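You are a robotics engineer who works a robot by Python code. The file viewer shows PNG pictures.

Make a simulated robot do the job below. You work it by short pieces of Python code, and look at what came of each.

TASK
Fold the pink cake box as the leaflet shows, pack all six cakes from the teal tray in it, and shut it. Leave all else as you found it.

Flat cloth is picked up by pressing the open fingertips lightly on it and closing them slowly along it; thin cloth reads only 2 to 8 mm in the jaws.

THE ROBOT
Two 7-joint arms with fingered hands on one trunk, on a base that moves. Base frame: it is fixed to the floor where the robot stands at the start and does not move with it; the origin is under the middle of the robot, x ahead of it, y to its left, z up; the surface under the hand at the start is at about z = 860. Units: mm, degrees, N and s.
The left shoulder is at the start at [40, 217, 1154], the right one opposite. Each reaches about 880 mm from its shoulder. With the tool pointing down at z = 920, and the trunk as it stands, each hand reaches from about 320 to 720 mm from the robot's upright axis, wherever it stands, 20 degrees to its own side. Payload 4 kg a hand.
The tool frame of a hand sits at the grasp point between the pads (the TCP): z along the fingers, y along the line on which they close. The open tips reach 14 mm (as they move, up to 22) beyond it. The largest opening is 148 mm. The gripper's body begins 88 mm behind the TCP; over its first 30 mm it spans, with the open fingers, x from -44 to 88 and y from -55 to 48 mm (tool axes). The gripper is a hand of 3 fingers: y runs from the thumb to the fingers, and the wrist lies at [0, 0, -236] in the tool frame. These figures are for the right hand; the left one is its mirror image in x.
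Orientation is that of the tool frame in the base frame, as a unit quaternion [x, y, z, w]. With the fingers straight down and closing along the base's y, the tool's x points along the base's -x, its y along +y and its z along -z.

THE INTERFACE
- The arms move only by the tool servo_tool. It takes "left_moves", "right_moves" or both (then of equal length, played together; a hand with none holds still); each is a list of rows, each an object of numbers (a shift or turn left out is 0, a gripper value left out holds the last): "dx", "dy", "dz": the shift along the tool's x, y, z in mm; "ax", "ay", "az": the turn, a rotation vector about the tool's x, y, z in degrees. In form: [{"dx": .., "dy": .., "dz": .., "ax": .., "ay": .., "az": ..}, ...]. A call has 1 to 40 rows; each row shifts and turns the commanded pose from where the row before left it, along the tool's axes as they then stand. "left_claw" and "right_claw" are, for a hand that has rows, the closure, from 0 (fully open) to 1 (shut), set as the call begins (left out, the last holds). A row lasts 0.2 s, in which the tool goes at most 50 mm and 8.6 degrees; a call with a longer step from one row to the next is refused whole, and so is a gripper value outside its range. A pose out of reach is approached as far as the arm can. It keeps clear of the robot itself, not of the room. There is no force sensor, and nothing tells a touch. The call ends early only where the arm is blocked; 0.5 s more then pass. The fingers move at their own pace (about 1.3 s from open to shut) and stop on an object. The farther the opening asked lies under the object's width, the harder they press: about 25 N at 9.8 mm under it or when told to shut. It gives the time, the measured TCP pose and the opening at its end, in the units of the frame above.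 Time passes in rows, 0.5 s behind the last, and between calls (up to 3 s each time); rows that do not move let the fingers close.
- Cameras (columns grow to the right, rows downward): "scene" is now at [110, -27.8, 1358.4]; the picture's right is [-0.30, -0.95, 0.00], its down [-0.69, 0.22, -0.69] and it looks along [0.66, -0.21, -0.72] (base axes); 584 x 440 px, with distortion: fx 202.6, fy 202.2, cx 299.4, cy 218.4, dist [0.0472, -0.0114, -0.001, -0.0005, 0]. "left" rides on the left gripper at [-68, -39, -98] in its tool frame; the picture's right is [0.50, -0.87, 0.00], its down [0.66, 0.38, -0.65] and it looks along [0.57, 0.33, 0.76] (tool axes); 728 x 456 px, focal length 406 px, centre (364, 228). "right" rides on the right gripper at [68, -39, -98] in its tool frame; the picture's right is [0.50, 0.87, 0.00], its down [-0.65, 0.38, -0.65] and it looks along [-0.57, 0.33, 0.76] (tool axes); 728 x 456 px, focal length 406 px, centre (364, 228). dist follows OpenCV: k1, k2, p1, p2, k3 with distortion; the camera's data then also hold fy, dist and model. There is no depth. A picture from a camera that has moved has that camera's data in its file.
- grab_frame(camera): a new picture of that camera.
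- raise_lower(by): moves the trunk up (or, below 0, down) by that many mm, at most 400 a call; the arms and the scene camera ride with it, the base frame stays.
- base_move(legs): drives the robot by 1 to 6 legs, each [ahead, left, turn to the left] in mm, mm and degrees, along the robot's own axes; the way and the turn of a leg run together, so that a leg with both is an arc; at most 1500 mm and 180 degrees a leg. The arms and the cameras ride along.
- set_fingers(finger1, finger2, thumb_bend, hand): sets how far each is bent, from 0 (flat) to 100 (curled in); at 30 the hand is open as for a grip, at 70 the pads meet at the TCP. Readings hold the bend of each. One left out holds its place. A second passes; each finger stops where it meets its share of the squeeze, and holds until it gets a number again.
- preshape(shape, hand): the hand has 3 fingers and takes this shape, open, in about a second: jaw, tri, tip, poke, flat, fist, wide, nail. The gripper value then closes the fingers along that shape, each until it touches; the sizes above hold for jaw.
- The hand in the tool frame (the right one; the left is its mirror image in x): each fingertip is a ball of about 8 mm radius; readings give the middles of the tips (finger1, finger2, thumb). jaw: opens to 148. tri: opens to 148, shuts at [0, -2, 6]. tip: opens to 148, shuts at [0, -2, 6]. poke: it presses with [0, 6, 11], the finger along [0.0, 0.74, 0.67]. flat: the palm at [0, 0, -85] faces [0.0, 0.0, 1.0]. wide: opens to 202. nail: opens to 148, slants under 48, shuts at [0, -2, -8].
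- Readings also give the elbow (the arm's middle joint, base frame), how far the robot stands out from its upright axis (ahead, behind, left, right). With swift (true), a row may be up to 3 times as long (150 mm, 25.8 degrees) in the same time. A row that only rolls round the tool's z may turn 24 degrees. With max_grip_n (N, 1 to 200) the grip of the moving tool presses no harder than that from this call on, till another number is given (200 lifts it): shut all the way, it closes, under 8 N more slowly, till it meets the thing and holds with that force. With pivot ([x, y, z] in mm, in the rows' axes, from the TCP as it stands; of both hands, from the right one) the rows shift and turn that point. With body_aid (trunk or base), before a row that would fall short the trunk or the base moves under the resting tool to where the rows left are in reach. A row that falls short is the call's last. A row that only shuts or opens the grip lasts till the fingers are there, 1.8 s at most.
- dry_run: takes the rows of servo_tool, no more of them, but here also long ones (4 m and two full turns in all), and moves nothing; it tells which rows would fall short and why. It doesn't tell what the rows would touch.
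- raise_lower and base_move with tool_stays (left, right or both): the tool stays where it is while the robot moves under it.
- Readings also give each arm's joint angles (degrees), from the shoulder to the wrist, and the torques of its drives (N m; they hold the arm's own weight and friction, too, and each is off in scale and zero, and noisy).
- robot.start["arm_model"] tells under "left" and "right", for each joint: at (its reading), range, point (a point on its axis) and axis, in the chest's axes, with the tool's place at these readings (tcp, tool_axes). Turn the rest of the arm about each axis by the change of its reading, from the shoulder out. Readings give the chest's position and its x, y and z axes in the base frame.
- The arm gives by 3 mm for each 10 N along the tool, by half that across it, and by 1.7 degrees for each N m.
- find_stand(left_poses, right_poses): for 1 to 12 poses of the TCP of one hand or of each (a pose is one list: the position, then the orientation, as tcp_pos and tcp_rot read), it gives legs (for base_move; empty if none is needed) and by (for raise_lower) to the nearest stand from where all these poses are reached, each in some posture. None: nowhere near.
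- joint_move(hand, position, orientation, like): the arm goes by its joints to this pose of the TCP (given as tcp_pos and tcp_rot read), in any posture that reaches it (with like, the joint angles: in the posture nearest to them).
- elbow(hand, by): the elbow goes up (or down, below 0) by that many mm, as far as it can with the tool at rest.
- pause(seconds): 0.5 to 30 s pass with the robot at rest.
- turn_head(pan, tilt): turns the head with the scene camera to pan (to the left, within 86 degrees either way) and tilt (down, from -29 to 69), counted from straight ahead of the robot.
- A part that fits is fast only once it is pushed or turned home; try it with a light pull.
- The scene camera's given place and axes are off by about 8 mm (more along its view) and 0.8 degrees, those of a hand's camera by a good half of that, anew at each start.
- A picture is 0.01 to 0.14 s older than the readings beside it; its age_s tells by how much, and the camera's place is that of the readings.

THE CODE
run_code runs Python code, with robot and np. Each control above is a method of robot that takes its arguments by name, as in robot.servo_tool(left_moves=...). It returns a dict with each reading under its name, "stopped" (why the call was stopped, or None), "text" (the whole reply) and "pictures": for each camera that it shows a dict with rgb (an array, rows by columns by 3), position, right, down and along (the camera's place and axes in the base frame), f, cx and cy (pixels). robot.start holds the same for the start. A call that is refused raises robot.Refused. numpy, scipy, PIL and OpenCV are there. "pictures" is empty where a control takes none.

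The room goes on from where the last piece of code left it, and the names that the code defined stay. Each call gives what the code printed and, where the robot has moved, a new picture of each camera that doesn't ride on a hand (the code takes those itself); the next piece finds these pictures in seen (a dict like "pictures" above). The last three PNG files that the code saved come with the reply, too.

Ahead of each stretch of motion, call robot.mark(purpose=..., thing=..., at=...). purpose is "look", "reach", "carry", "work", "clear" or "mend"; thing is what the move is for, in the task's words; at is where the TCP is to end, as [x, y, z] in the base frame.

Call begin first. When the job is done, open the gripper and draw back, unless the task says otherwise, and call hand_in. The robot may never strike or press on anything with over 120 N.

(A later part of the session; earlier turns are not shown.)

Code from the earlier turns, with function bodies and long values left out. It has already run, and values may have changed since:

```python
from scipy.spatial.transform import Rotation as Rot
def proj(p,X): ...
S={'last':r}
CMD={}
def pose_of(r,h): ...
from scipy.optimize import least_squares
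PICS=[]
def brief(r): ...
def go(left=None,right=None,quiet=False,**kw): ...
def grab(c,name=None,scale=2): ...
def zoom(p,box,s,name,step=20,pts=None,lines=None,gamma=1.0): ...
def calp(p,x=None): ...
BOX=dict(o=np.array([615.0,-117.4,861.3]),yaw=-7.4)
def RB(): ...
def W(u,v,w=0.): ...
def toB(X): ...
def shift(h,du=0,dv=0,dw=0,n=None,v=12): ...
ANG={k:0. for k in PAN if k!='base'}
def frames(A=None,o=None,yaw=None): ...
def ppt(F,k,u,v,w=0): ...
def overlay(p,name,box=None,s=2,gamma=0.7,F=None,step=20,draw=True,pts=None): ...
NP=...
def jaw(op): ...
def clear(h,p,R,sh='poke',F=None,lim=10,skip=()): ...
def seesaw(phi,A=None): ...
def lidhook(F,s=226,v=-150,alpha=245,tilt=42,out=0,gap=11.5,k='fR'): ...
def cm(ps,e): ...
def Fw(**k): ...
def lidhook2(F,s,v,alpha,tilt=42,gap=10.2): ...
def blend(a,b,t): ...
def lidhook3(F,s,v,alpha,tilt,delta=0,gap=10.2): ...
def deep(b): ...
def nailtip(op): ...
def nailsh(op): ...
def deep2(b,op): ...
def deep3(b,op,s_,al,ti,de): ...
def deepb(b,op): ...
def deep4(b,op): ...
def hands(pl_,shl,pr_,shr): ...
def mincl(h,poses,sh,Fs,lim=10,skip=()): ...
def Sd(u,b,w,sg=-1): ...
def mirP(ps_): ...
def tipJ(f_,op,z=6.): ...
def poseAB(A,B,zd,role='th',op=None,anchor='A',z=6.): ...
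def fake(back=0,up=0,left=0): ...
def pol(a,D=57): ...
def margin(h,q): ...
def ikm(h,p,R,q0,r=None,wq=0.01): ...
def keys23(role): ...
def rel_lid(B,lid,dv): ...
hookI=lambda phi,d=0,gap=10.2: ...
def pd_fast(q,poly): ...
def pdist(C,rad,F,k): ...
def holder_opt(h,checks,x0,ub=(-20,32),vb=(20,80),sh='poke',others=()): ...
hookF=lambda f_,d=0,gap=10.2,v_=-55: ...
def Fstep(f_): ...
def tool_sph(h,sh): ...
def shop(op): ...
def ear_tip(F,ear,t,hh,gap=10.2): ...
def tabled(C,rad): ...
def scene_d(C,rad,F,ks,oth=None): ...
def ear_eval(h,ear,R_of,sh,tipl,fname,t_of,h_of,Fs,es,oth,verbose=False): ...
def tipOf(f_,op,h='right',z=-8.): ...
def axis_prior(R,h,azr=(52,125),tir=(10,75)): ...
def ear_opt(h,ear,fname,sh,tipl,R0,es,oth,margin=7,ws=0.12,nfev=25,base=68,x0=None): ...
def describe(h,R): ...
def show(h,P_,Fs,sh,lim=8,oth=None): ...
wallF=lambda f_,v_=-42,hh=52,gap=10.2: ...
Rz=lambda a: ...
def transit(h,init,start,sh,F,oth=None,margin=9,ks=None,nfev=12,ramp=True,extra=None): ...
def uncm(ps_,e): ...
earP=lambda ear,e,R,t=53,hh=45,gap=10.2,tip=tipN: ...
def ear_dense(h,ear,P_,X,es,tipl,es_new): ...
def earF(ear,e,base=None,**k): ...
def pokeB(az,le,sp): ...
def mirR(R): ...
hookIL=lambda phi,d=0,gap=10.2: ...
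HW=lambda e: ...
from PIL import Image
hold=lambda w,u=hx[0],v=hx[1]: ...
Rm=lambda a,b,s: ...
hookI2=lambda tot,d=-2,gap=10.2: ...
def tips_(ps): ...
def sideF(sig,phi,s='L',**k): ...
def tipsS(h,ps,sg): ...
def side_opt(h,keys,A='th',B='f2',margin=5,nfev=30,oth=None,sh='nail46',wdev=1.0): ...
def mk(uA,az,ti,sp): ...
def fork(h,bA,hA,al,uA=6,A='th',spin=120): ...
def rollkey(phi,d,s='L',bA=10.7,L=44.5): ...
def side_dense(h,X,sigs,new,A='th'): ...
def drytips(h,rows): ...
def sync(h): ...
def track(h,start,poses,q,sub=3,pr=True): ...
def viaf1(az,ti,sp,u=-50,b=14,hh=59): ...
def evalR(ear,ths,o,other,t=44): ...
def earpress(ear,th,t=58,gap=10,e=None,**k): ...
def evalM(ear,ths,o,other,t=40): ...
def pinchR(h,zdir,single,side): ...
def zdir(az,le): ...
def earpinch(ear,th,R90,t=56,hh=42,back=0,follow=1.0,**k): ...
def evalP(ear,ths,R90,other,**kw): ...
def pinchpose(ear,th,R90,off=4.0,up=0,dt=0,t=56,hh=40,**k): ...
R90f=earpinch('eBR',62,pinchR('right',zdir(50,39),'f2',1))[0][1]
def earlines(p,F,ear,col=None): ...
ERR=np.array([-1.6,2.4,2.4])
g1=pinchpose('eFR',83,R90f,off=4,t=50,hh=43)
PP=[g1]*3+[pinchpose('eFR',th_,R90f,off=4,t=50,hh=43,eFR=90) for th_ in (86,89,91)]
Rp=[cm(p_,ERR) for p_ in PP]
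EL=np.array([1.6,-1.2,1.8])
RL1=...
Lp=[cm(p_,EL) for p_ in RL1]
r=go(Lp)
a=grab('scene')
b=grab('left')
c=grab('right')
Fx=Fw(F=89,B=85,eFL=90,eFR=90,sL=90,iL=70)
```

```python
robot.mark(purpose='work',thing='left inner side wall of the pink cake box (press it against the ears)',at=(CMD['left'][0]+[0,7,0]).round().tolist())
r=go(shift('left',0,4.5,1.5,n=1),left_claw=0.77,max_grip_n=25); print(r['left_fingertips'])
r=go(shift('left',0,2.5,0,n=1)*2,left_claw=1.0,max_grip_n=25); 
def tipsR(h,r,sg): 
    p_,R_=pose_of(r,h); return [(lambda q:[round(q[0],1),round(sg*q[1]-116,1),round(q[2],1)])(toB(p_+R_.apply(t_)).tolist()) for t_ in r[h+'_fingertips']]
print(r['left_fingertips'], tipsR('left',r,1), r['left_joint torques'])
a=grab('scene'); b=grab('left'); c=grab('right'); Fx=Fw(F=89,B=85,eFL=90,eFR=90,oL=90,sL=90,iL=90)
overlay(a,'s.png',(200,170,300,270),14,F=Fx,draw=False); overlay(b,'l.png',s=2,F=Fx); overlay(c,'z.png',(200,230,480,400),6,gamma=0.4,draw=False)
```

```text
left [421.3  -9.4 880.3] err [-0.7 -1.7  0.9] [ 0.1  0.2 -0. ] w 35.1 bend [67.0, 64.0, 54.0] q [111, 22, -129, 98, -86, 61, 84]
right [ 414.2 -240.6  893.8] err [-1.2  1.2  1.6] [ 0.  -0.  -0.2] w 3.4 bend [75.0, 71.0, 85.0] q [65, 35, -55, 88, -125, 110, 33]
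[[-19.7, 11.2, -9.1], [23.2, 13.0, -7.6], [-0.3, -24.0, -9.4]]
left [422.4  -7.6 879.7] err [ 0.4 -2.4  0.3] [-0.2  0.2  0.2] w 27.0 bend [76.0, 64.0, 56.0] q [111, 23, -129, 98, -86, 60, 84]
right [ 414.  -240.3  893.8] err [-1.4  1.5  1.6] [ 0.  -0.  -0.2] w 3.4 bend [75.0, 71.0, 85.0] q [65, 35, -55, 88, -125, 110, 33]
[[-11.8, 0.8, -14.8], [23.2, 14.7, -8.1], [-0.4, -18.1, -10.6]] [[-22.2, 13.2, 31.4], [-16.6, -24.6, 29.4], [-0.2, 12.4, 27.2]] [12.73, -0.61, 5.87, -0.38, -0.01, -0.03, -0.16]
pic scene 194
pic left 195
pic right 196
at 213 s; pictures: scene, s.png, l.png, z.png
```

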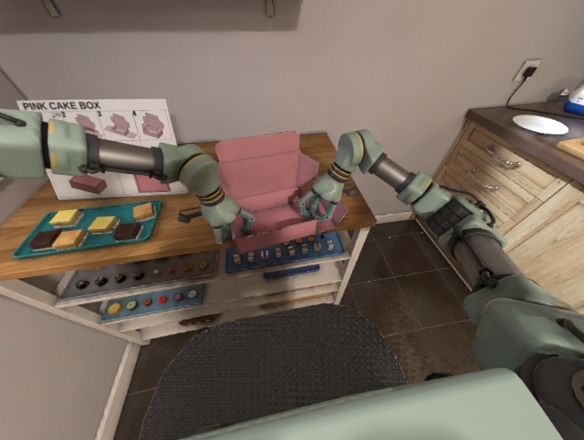

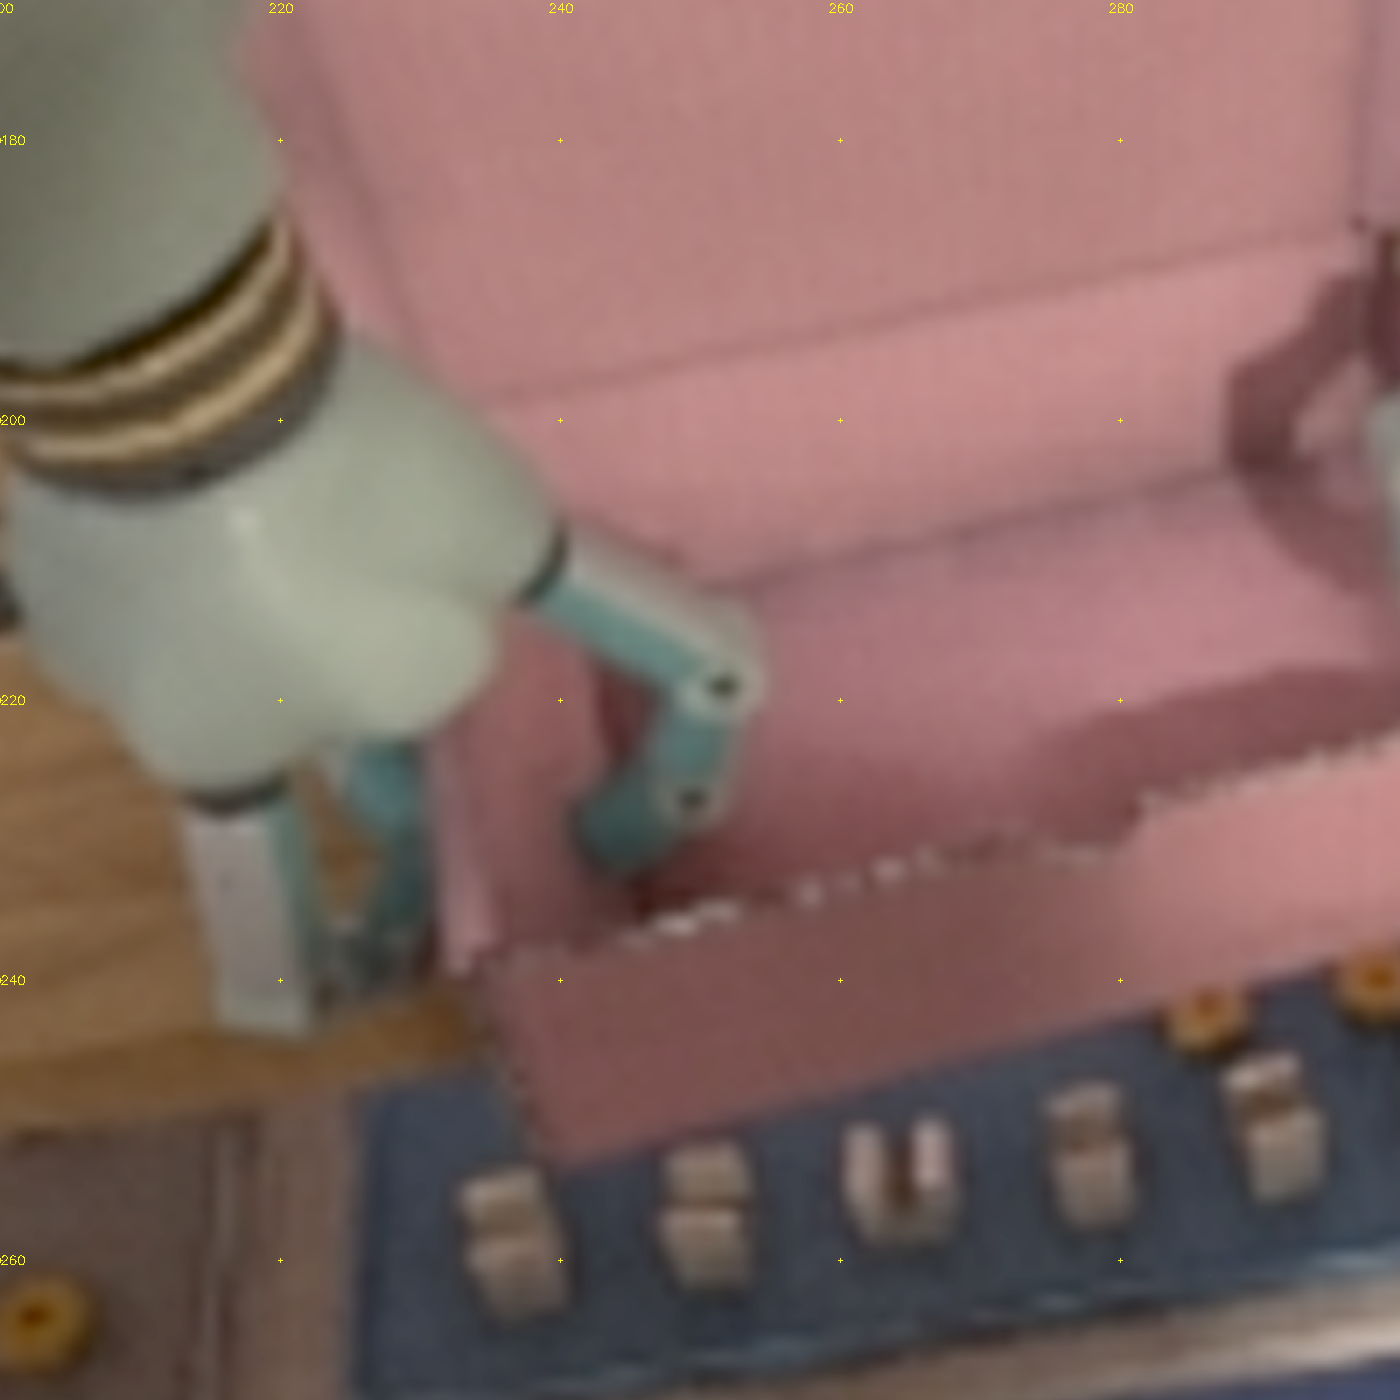

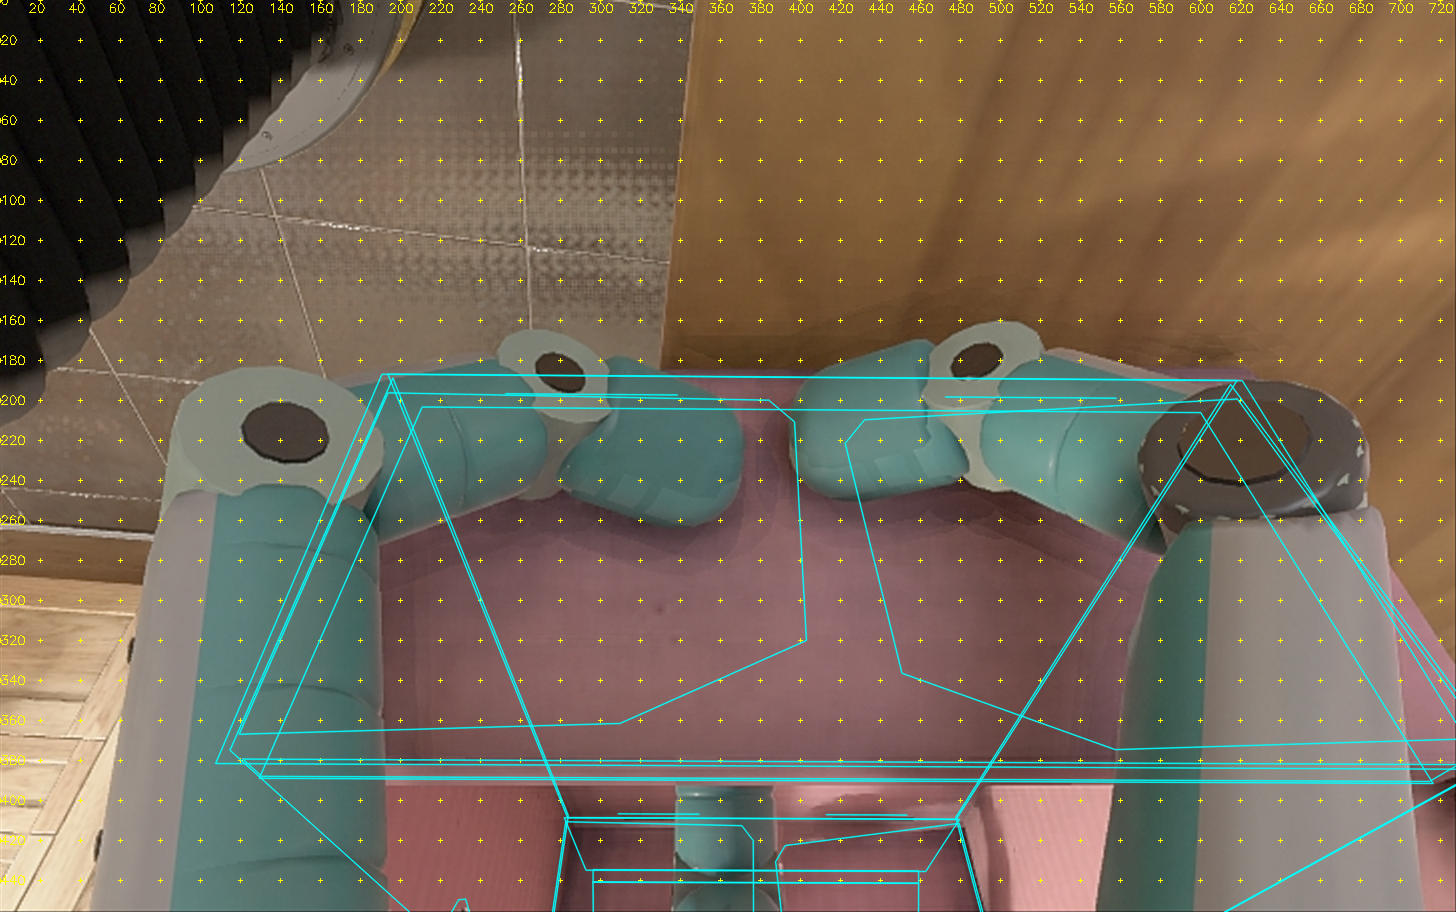

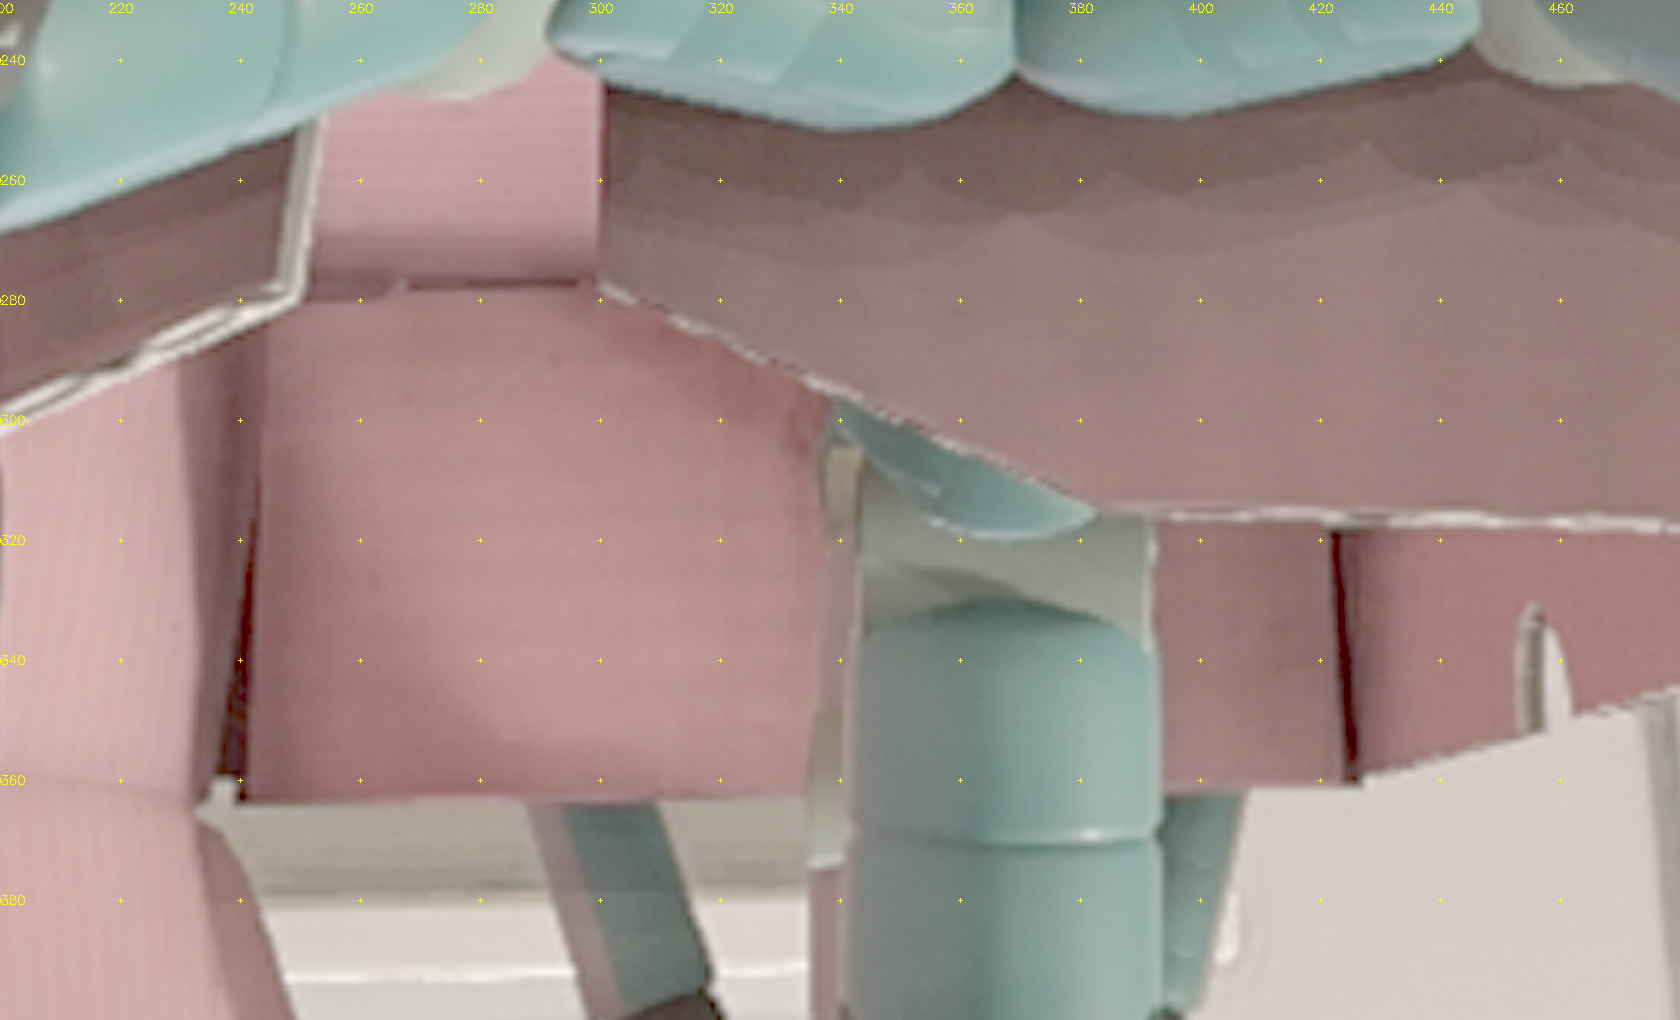

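```python
ANG.update(F=89,B=86,eFL=90,eBL=90,eFR=90,oL=88,sL=90,iL=82,eBR=84)
print(r['text'])
overlay(c,'r.png',s=2.5,gamma=0.5)
zoom(c,(235,255,335,300),16,'z.png',gamma=0.6,step=10)
zoom(PICS[193],(235,255,335,300),16,'z0.png',gamma=0.6,step=10)
```

```text
t: 212.5
left_tcp_pos: [422.4, -7.6, 879.7]
left_tcp_rot: [0.867, -0.495, 0.03, 0.055]
left_width: 27.0
left_shape: nail
left_bend: [76.0, 64.0, 56.0]
left_fingertips: [[-11.8, 0.8, -14.8], [23.2, 14.7, -8.1], [-0.4, -18.1, -10.6]]
left_joint angles: [110.6, 22.9, -128.7, 98.4, -86.5, 60.5, 84.2]
left_joint torques: [12.73, -0.61, 5.87, -0.38, -0.01, -0.03, -0.16]
left_elbow: [312.5, 244.3, 1253.5]
right_tcp_pos: [414.0, -240.3, 893.8]
right_tcp_rot: [-0.488, 0.836, 0.221, 0.115]
right_width: 3.4
right_shape: nail
right_bend: [75.0, 71.0, 85.0]
right_fingertips: [[6.4, 2.4, -9.0], [-12.3, 7.9, -9.0], [0.6, -6.5, -8.9]]
right_joint angles: [64.6, 34.7, -55.2, 87.5, -124.6, 110.4, 33.2]
right_joint torques: [20.49, 1.68, 6.86, 2.0, 0.27, -0.28, -0.04]
right_elbow: [182.2, -487.0, 1031.2]
left joints allow a turn about the tool's z of: [250.0, -90.0]
trunk travel left (down, up): [-322.0, 183.0]
robot x, y, heading: [-99.2, -43.5, -7.2]
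stands out: [606.0, 276.0, 413.0, 485.0]
chest position: [-91.2, -45.8, 1149.8]
chest axes: [[0.9919, -0.127, -0.0049], [0.127, 0.9919, 0.0003], [0.0048, -0.0009, 1.0]]
head pan, tilt: [-9.9, 48.1]
at 213 s; pictures: r.png, z.png, z0.png
```

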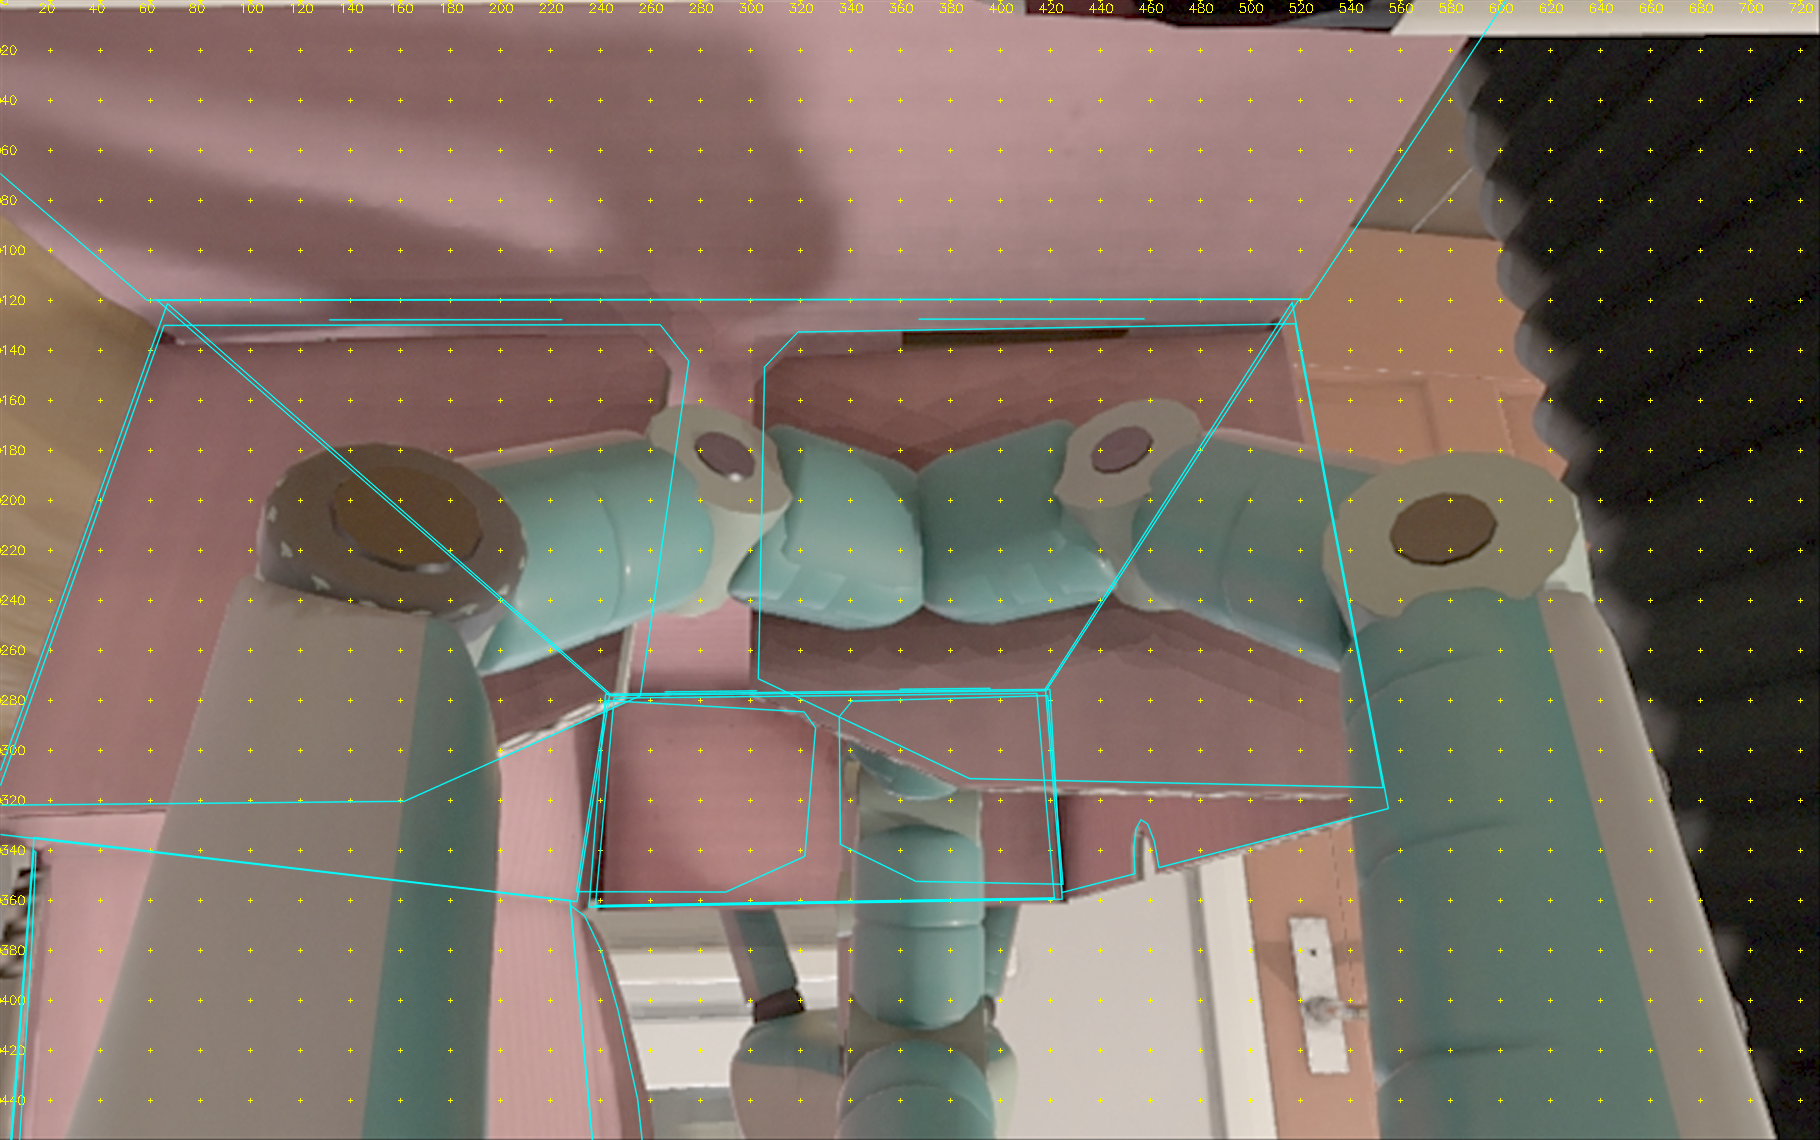

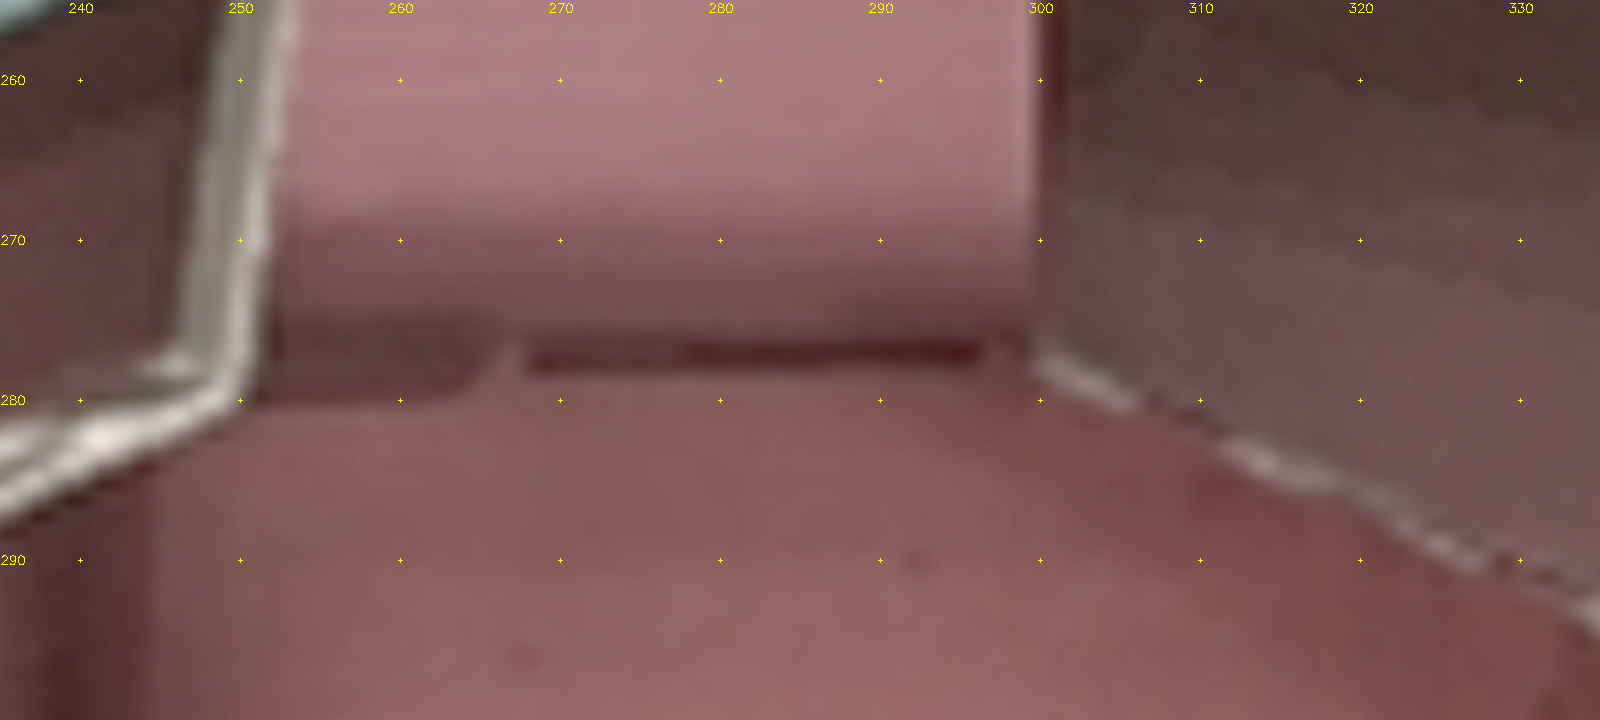

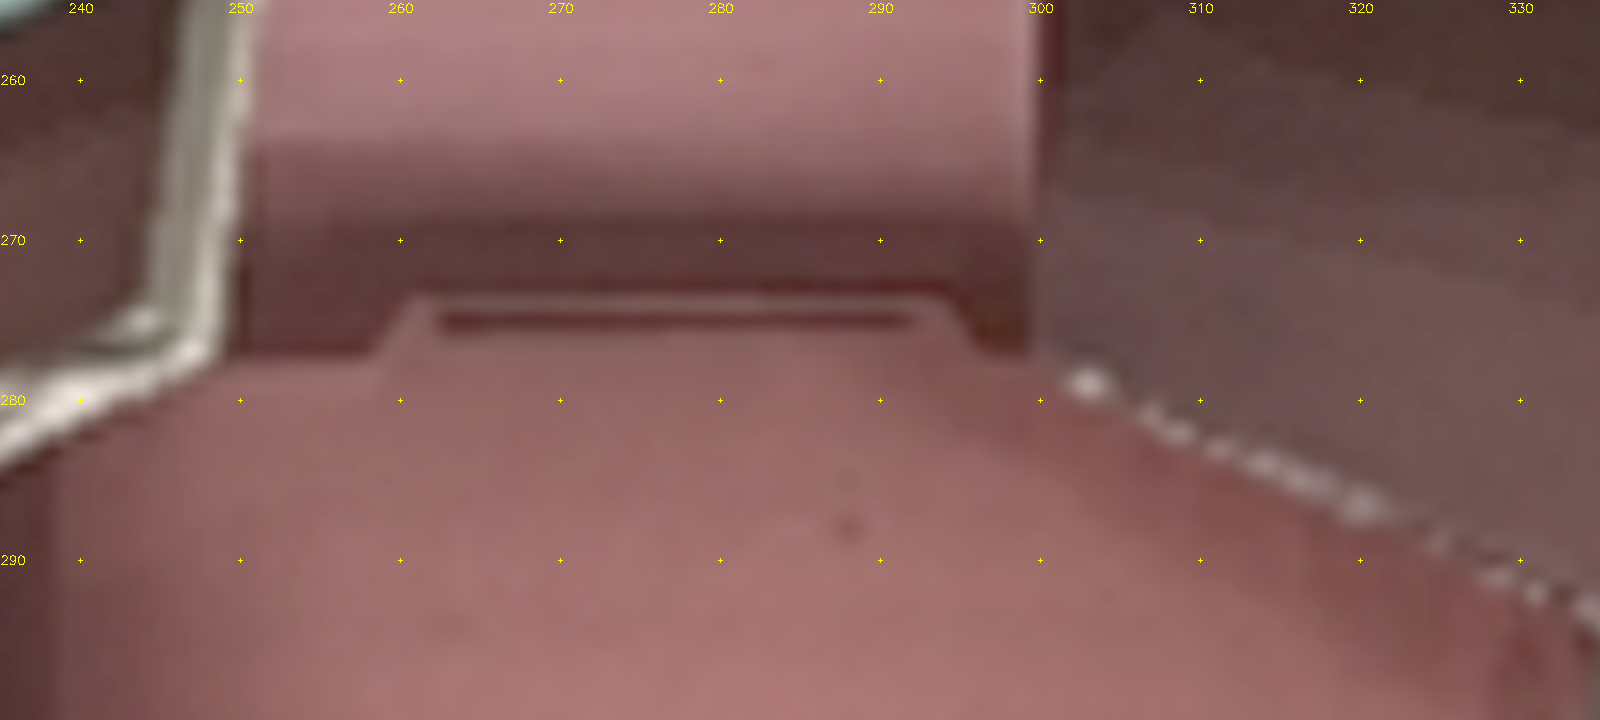

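```python
def fit2(obs,free,rows=None,commit=False):
    def get(x):
        A=dict(ANG); o=BOX['o'].copy(); yaw=BOX['yaw']
        for n,d in zip(free,x):
            if n in 'xyz' and len(n)==1: o['xyz'.index(n)]+=d
            elif n=='yaw': yaw+=d
            else: A[n]+=d
        return A,o,yaw
    def f(x):
        F=frames(*get(x)); res=[]
        for i,ob in obs.items():
            for n,uv in ob:
                q=proj(calp(PICS[i]),ppt(F,*(NP[n] if isinstance(n,str) else n)))[0]
                res+=[(q[k]-uv[k])*(1 if PICS[i]['cam']=='scene' else 0.6) for k in (0,1) if uv[k] is not None]
        return np.r_[res,x/np.array([2 if n in('z','roll','pitch') else 30 for n in free])]
    s=least_squares(f,np.zeros(len(free)),loss='soft_l1'); A,o,yaw=get(s.x)
    sd=np.sqrt(np.diag(np.linalg.inv(s.jac.T@s.jac)))*0.6
    print('res',s.fun[:-len(free)].round(1).tolist()); print(o.round(1),round(yaw,2),{k:(round(float(A[k]),1),round(float(e),1)) for k,e in zip(free,sd) if k in A})
    if commit: ANG.update(A); BOX['o']=o; BOX['yaw']=yaw
    return frames(A,o,yaw)
zoom(PICS[193],(215,335,445,380),8,'z0.png',gamma=0.6,step=10); zoom(PICS[196],(215,335,445,380),8,'z.png',gamma=0.6,step=10)
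Image.fromarray(np.vstack([np.array(Image.open('z0.png')),np.array(Image.open('z.png')),zoom(PICS[193],(300,115,530,160),8,None,gamma=0.6,step=10),zoom(PICS[196],(300,115,530,160),8,None,gamma=0.6,step=10)])).save('z.png')
for pid in (193,196):
    pc=calp(PICS[pid]); print(toB(pc['position']).round(1),[ (b_,w_,proj(pc,W(40,116+b_,w_))[0].round(1).tolist()) for b_,w_ in [(-4.6,0),(-23,0),(-23,2),(-35,0),(-35,8),(-5,71)]])
```

```text
[ -19.3 -232.1   80.5] [(-4.6, 0, [284.8, 276.2]), (-23, 0, [281.2, 271.1]), (-23, 2, [281.0, 273.5]), (-35, 0, [278.6, 267.5]), (-35, 8, [278.0, 277.4]), (-5, 71, [280.3, 363.2])]
[ -19.4 -231.6   80.5] [(-4.6, 0, [284.5, 276.3]), (-23, 0, [280.8, 271.2]), (-23, 2, [280.7, 273.6]), (-35, 0, [278.2, 267.5]), (-35, 8, [277.7, 277.5]), (-5, 71, [279.9, 363.5])]
at 213 s; pictures: z0.png, z.png
```

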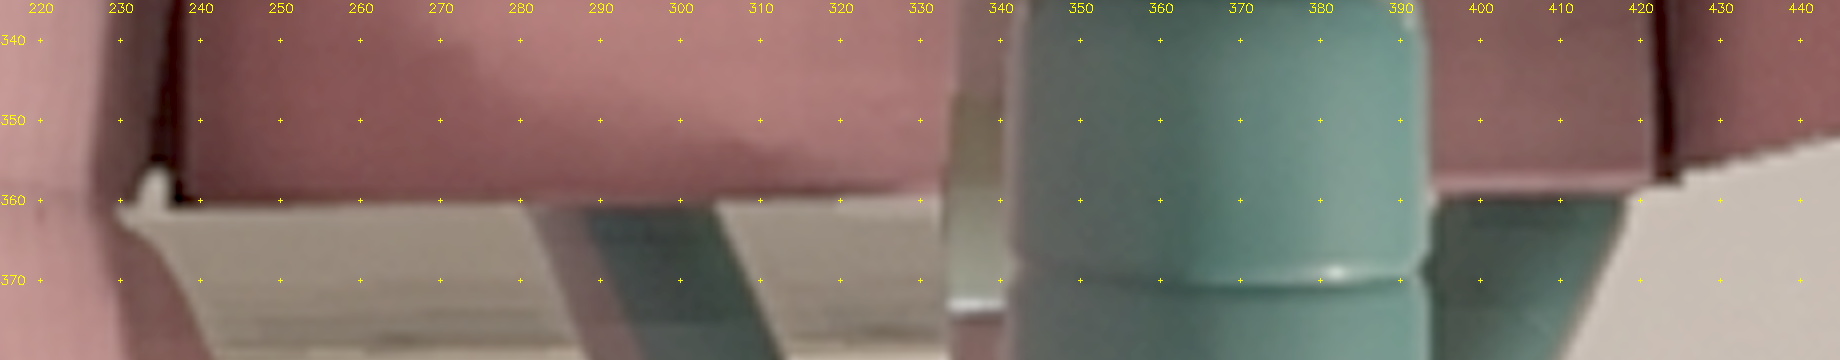

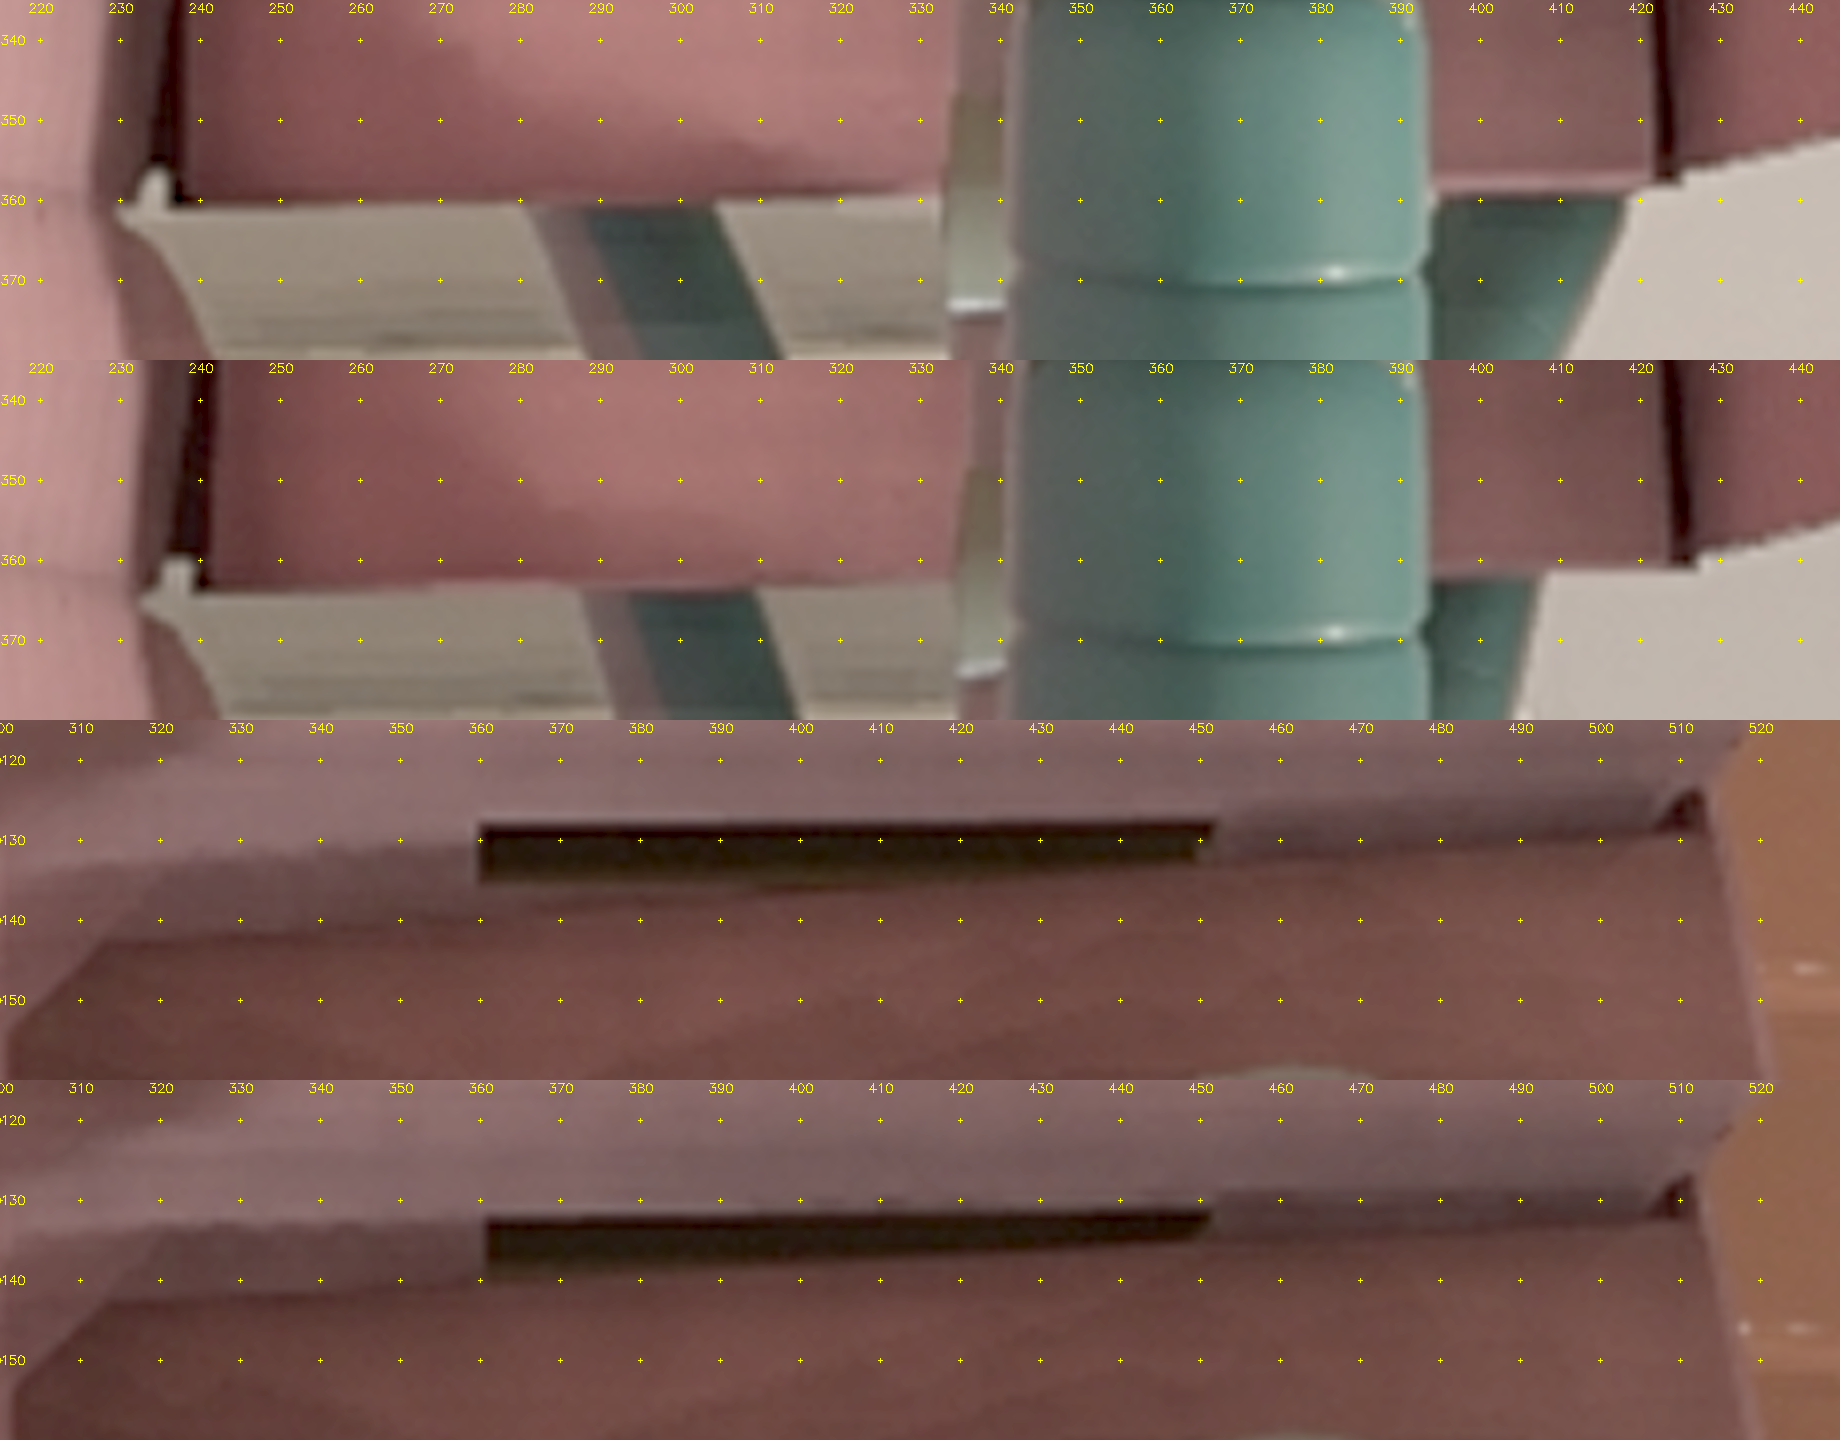

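```python
def rock(h,pivot,deg,dw=0,dv=0,n=4):
    p_,R_=CMD[h]; out=[]
    for k in range(1,n+1):
        s_=k/n; G=Rot.from_rotvec(RB().apply([1,0,0])*np.radians(deg*s_)); out.append((pivot+G.apply(p_-pivot)+RB().apply([0,dv*s_,dw*s_]),G*R_))
    return out
pv=CMD['left'][0]+CMD['left'][1].apply(r['left_fingertips'][1])
Lp=rock('left',pv,-11,dw=1.5); print(describe('left',Lp[-1][1]),[toB(Lp[-1][0]+Lp[-1][1].apply(t_)).round(1) for t_ in r['left_fingertips']])
robot.mark(purpose='work',thing='left inner side wall of the pink cake box (tabs over the floor to their slots)',at=Lp[-1][0].round().tolist())
r=go(Lp,left_claw=1.0,max_grip_n=200)
print(r['left_fingertips'], tipsR('left',r,1), r['left_joint torques'])
b=grab('left'); c=grab('right')
overlay(b,'l.png',s=2); overlay(c,'z.png',(200,230,480,400),6,gamma=0.5,draw=False,step=10)
```

```text
(-90, 18, 120) [array([-22.6, 131.3,  25.4]), array([-17.2,  93.8,  30.5]), array([ -0.6, 129.6,  21.5])]
left [422.6  -7.8 875.6] err [ 0.6  0.  -0.5] [0.2 0.1 0.2] w 25.8 bend [78.0, 64.0, 57.0] q [107, 31, -125, 101, -85, 53, 82]
right [ 414.1 -240.6  893.8] err [-1.3  1.2  1.6] [-0.1 -0.1 -0.3] w 3.6 bend [75.0, 71.0, 85.0] q [65, 35, -55, 88, -125, 110, 33]
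[[-8.0, 1.0, -18.3], [22.6, 15.2, -7.1], [-0.8, -15.7, -12.3]] [[-20.3, 13.1, 29.3], [-17.2, -22.3, 28.9], [-2.3, 13.4, 22.9]] [12.74, -0.94, 6.39, -0.53, 0.2, -0.19, -0.16]
pic left 197
pic right 198
at 214 s; pictures: scene, l.png, z.png
```

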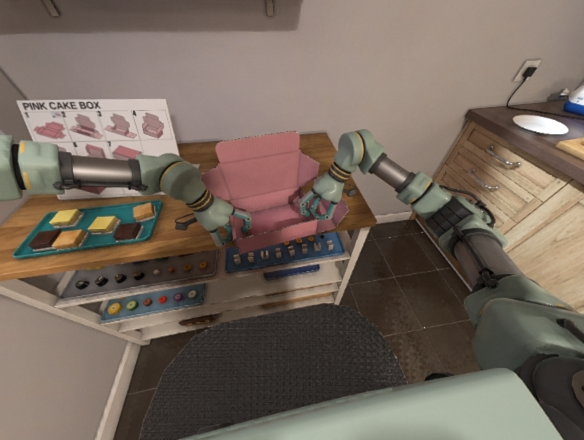

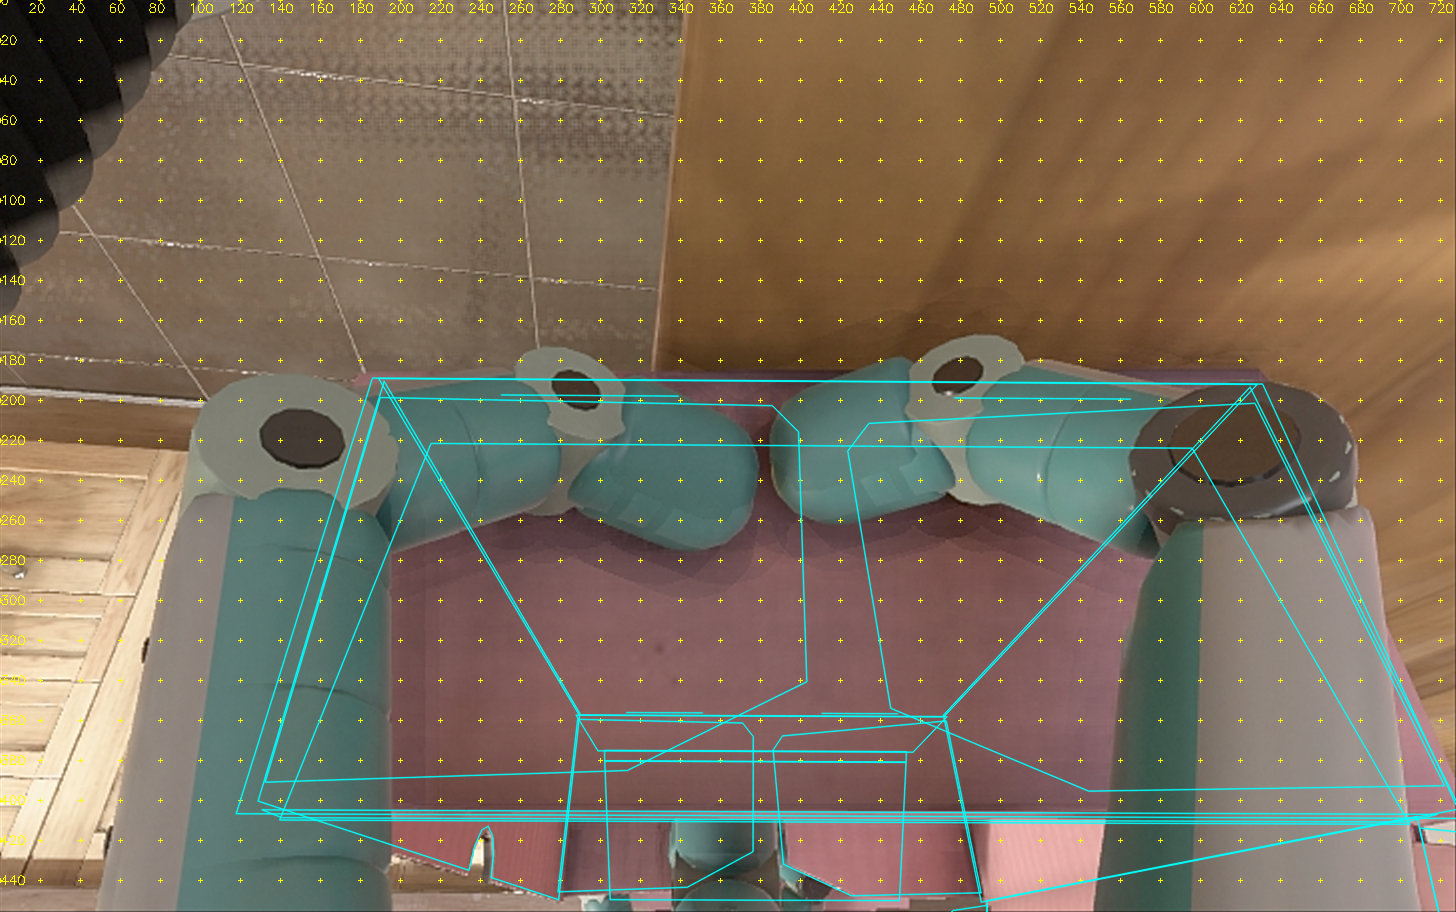

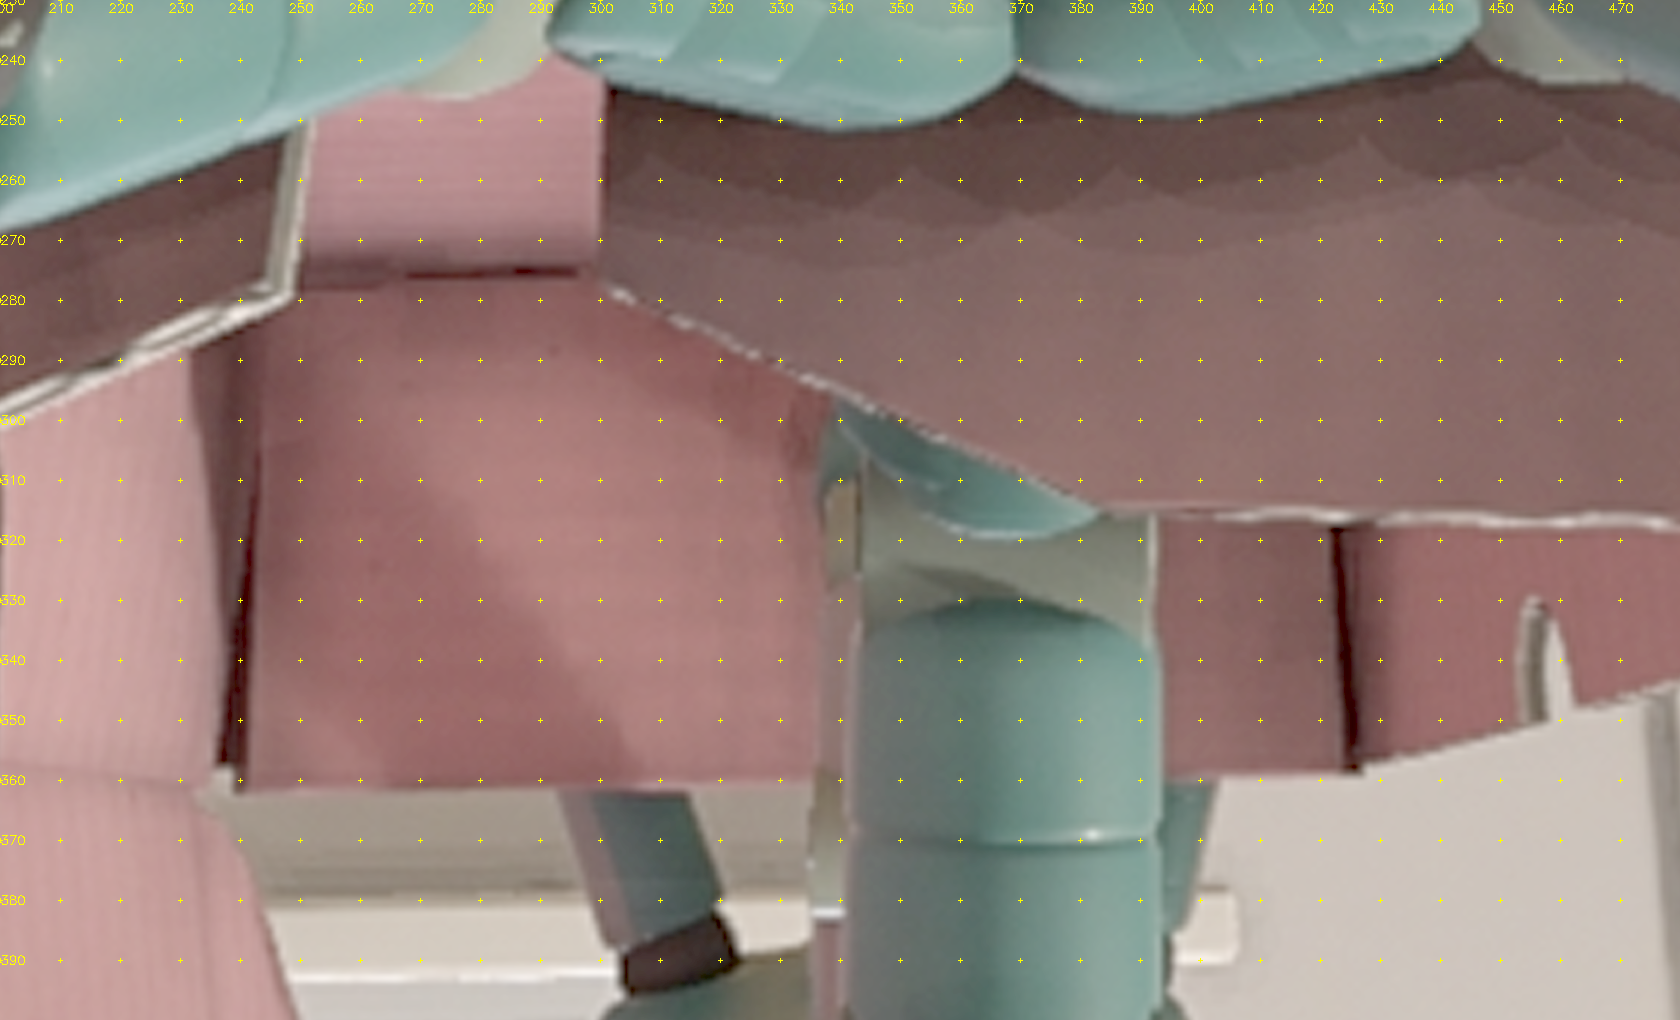

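```python
robot.mark(purpose='work',thing='left inner side wall of the pink cake box (press it against the ears)',at=CMD['left'][0].round().tolist())
r=robot.set_fingers(finger2=85,hand='left'); S['last']=r; brief(r)
print(r['left_fingertips'], tipsR('left',r,1), r['left_joint torques'])
b=grab('left'); c=grab('right')
overlay(b,'l.png',s=2); overlay(c,'z.png',(200,230,480,400),6,gamma=0.5,draw=False,step=10)
```

```text
left [423.5  -7.3 877.9] err [1.5 0.5 1.8] [-0.5  0.1  0. ] w 0.8 bend [78.0, 62.0, 59.0] q [107, 31, -125, 101, -85, 53, 82]
right [ 414.  -240.2  893.8] err [-1.4  1.6  1.6] [-0.1 -0.1 -0.3] w 3.6 bend [75.0, 71.0, 85.0] q [65, 35, -55, 87, -125, 110, 33]
[[-7.0, 0.4, -17.0], [23.9, 15.4, -1.3], [-0.7, -12.7, -13.6]] [[-18.4, 12.9, 30.4], [-15.9, -24.6, 26.3], [-3.9, 12.9, 26.8]] [12.27, -1.86, 5.08, -0.58, -0.26, -0.24, 0.03]
pic left 199
pic right 200
at 215 s; pictures: scene, l.png, z.png
```

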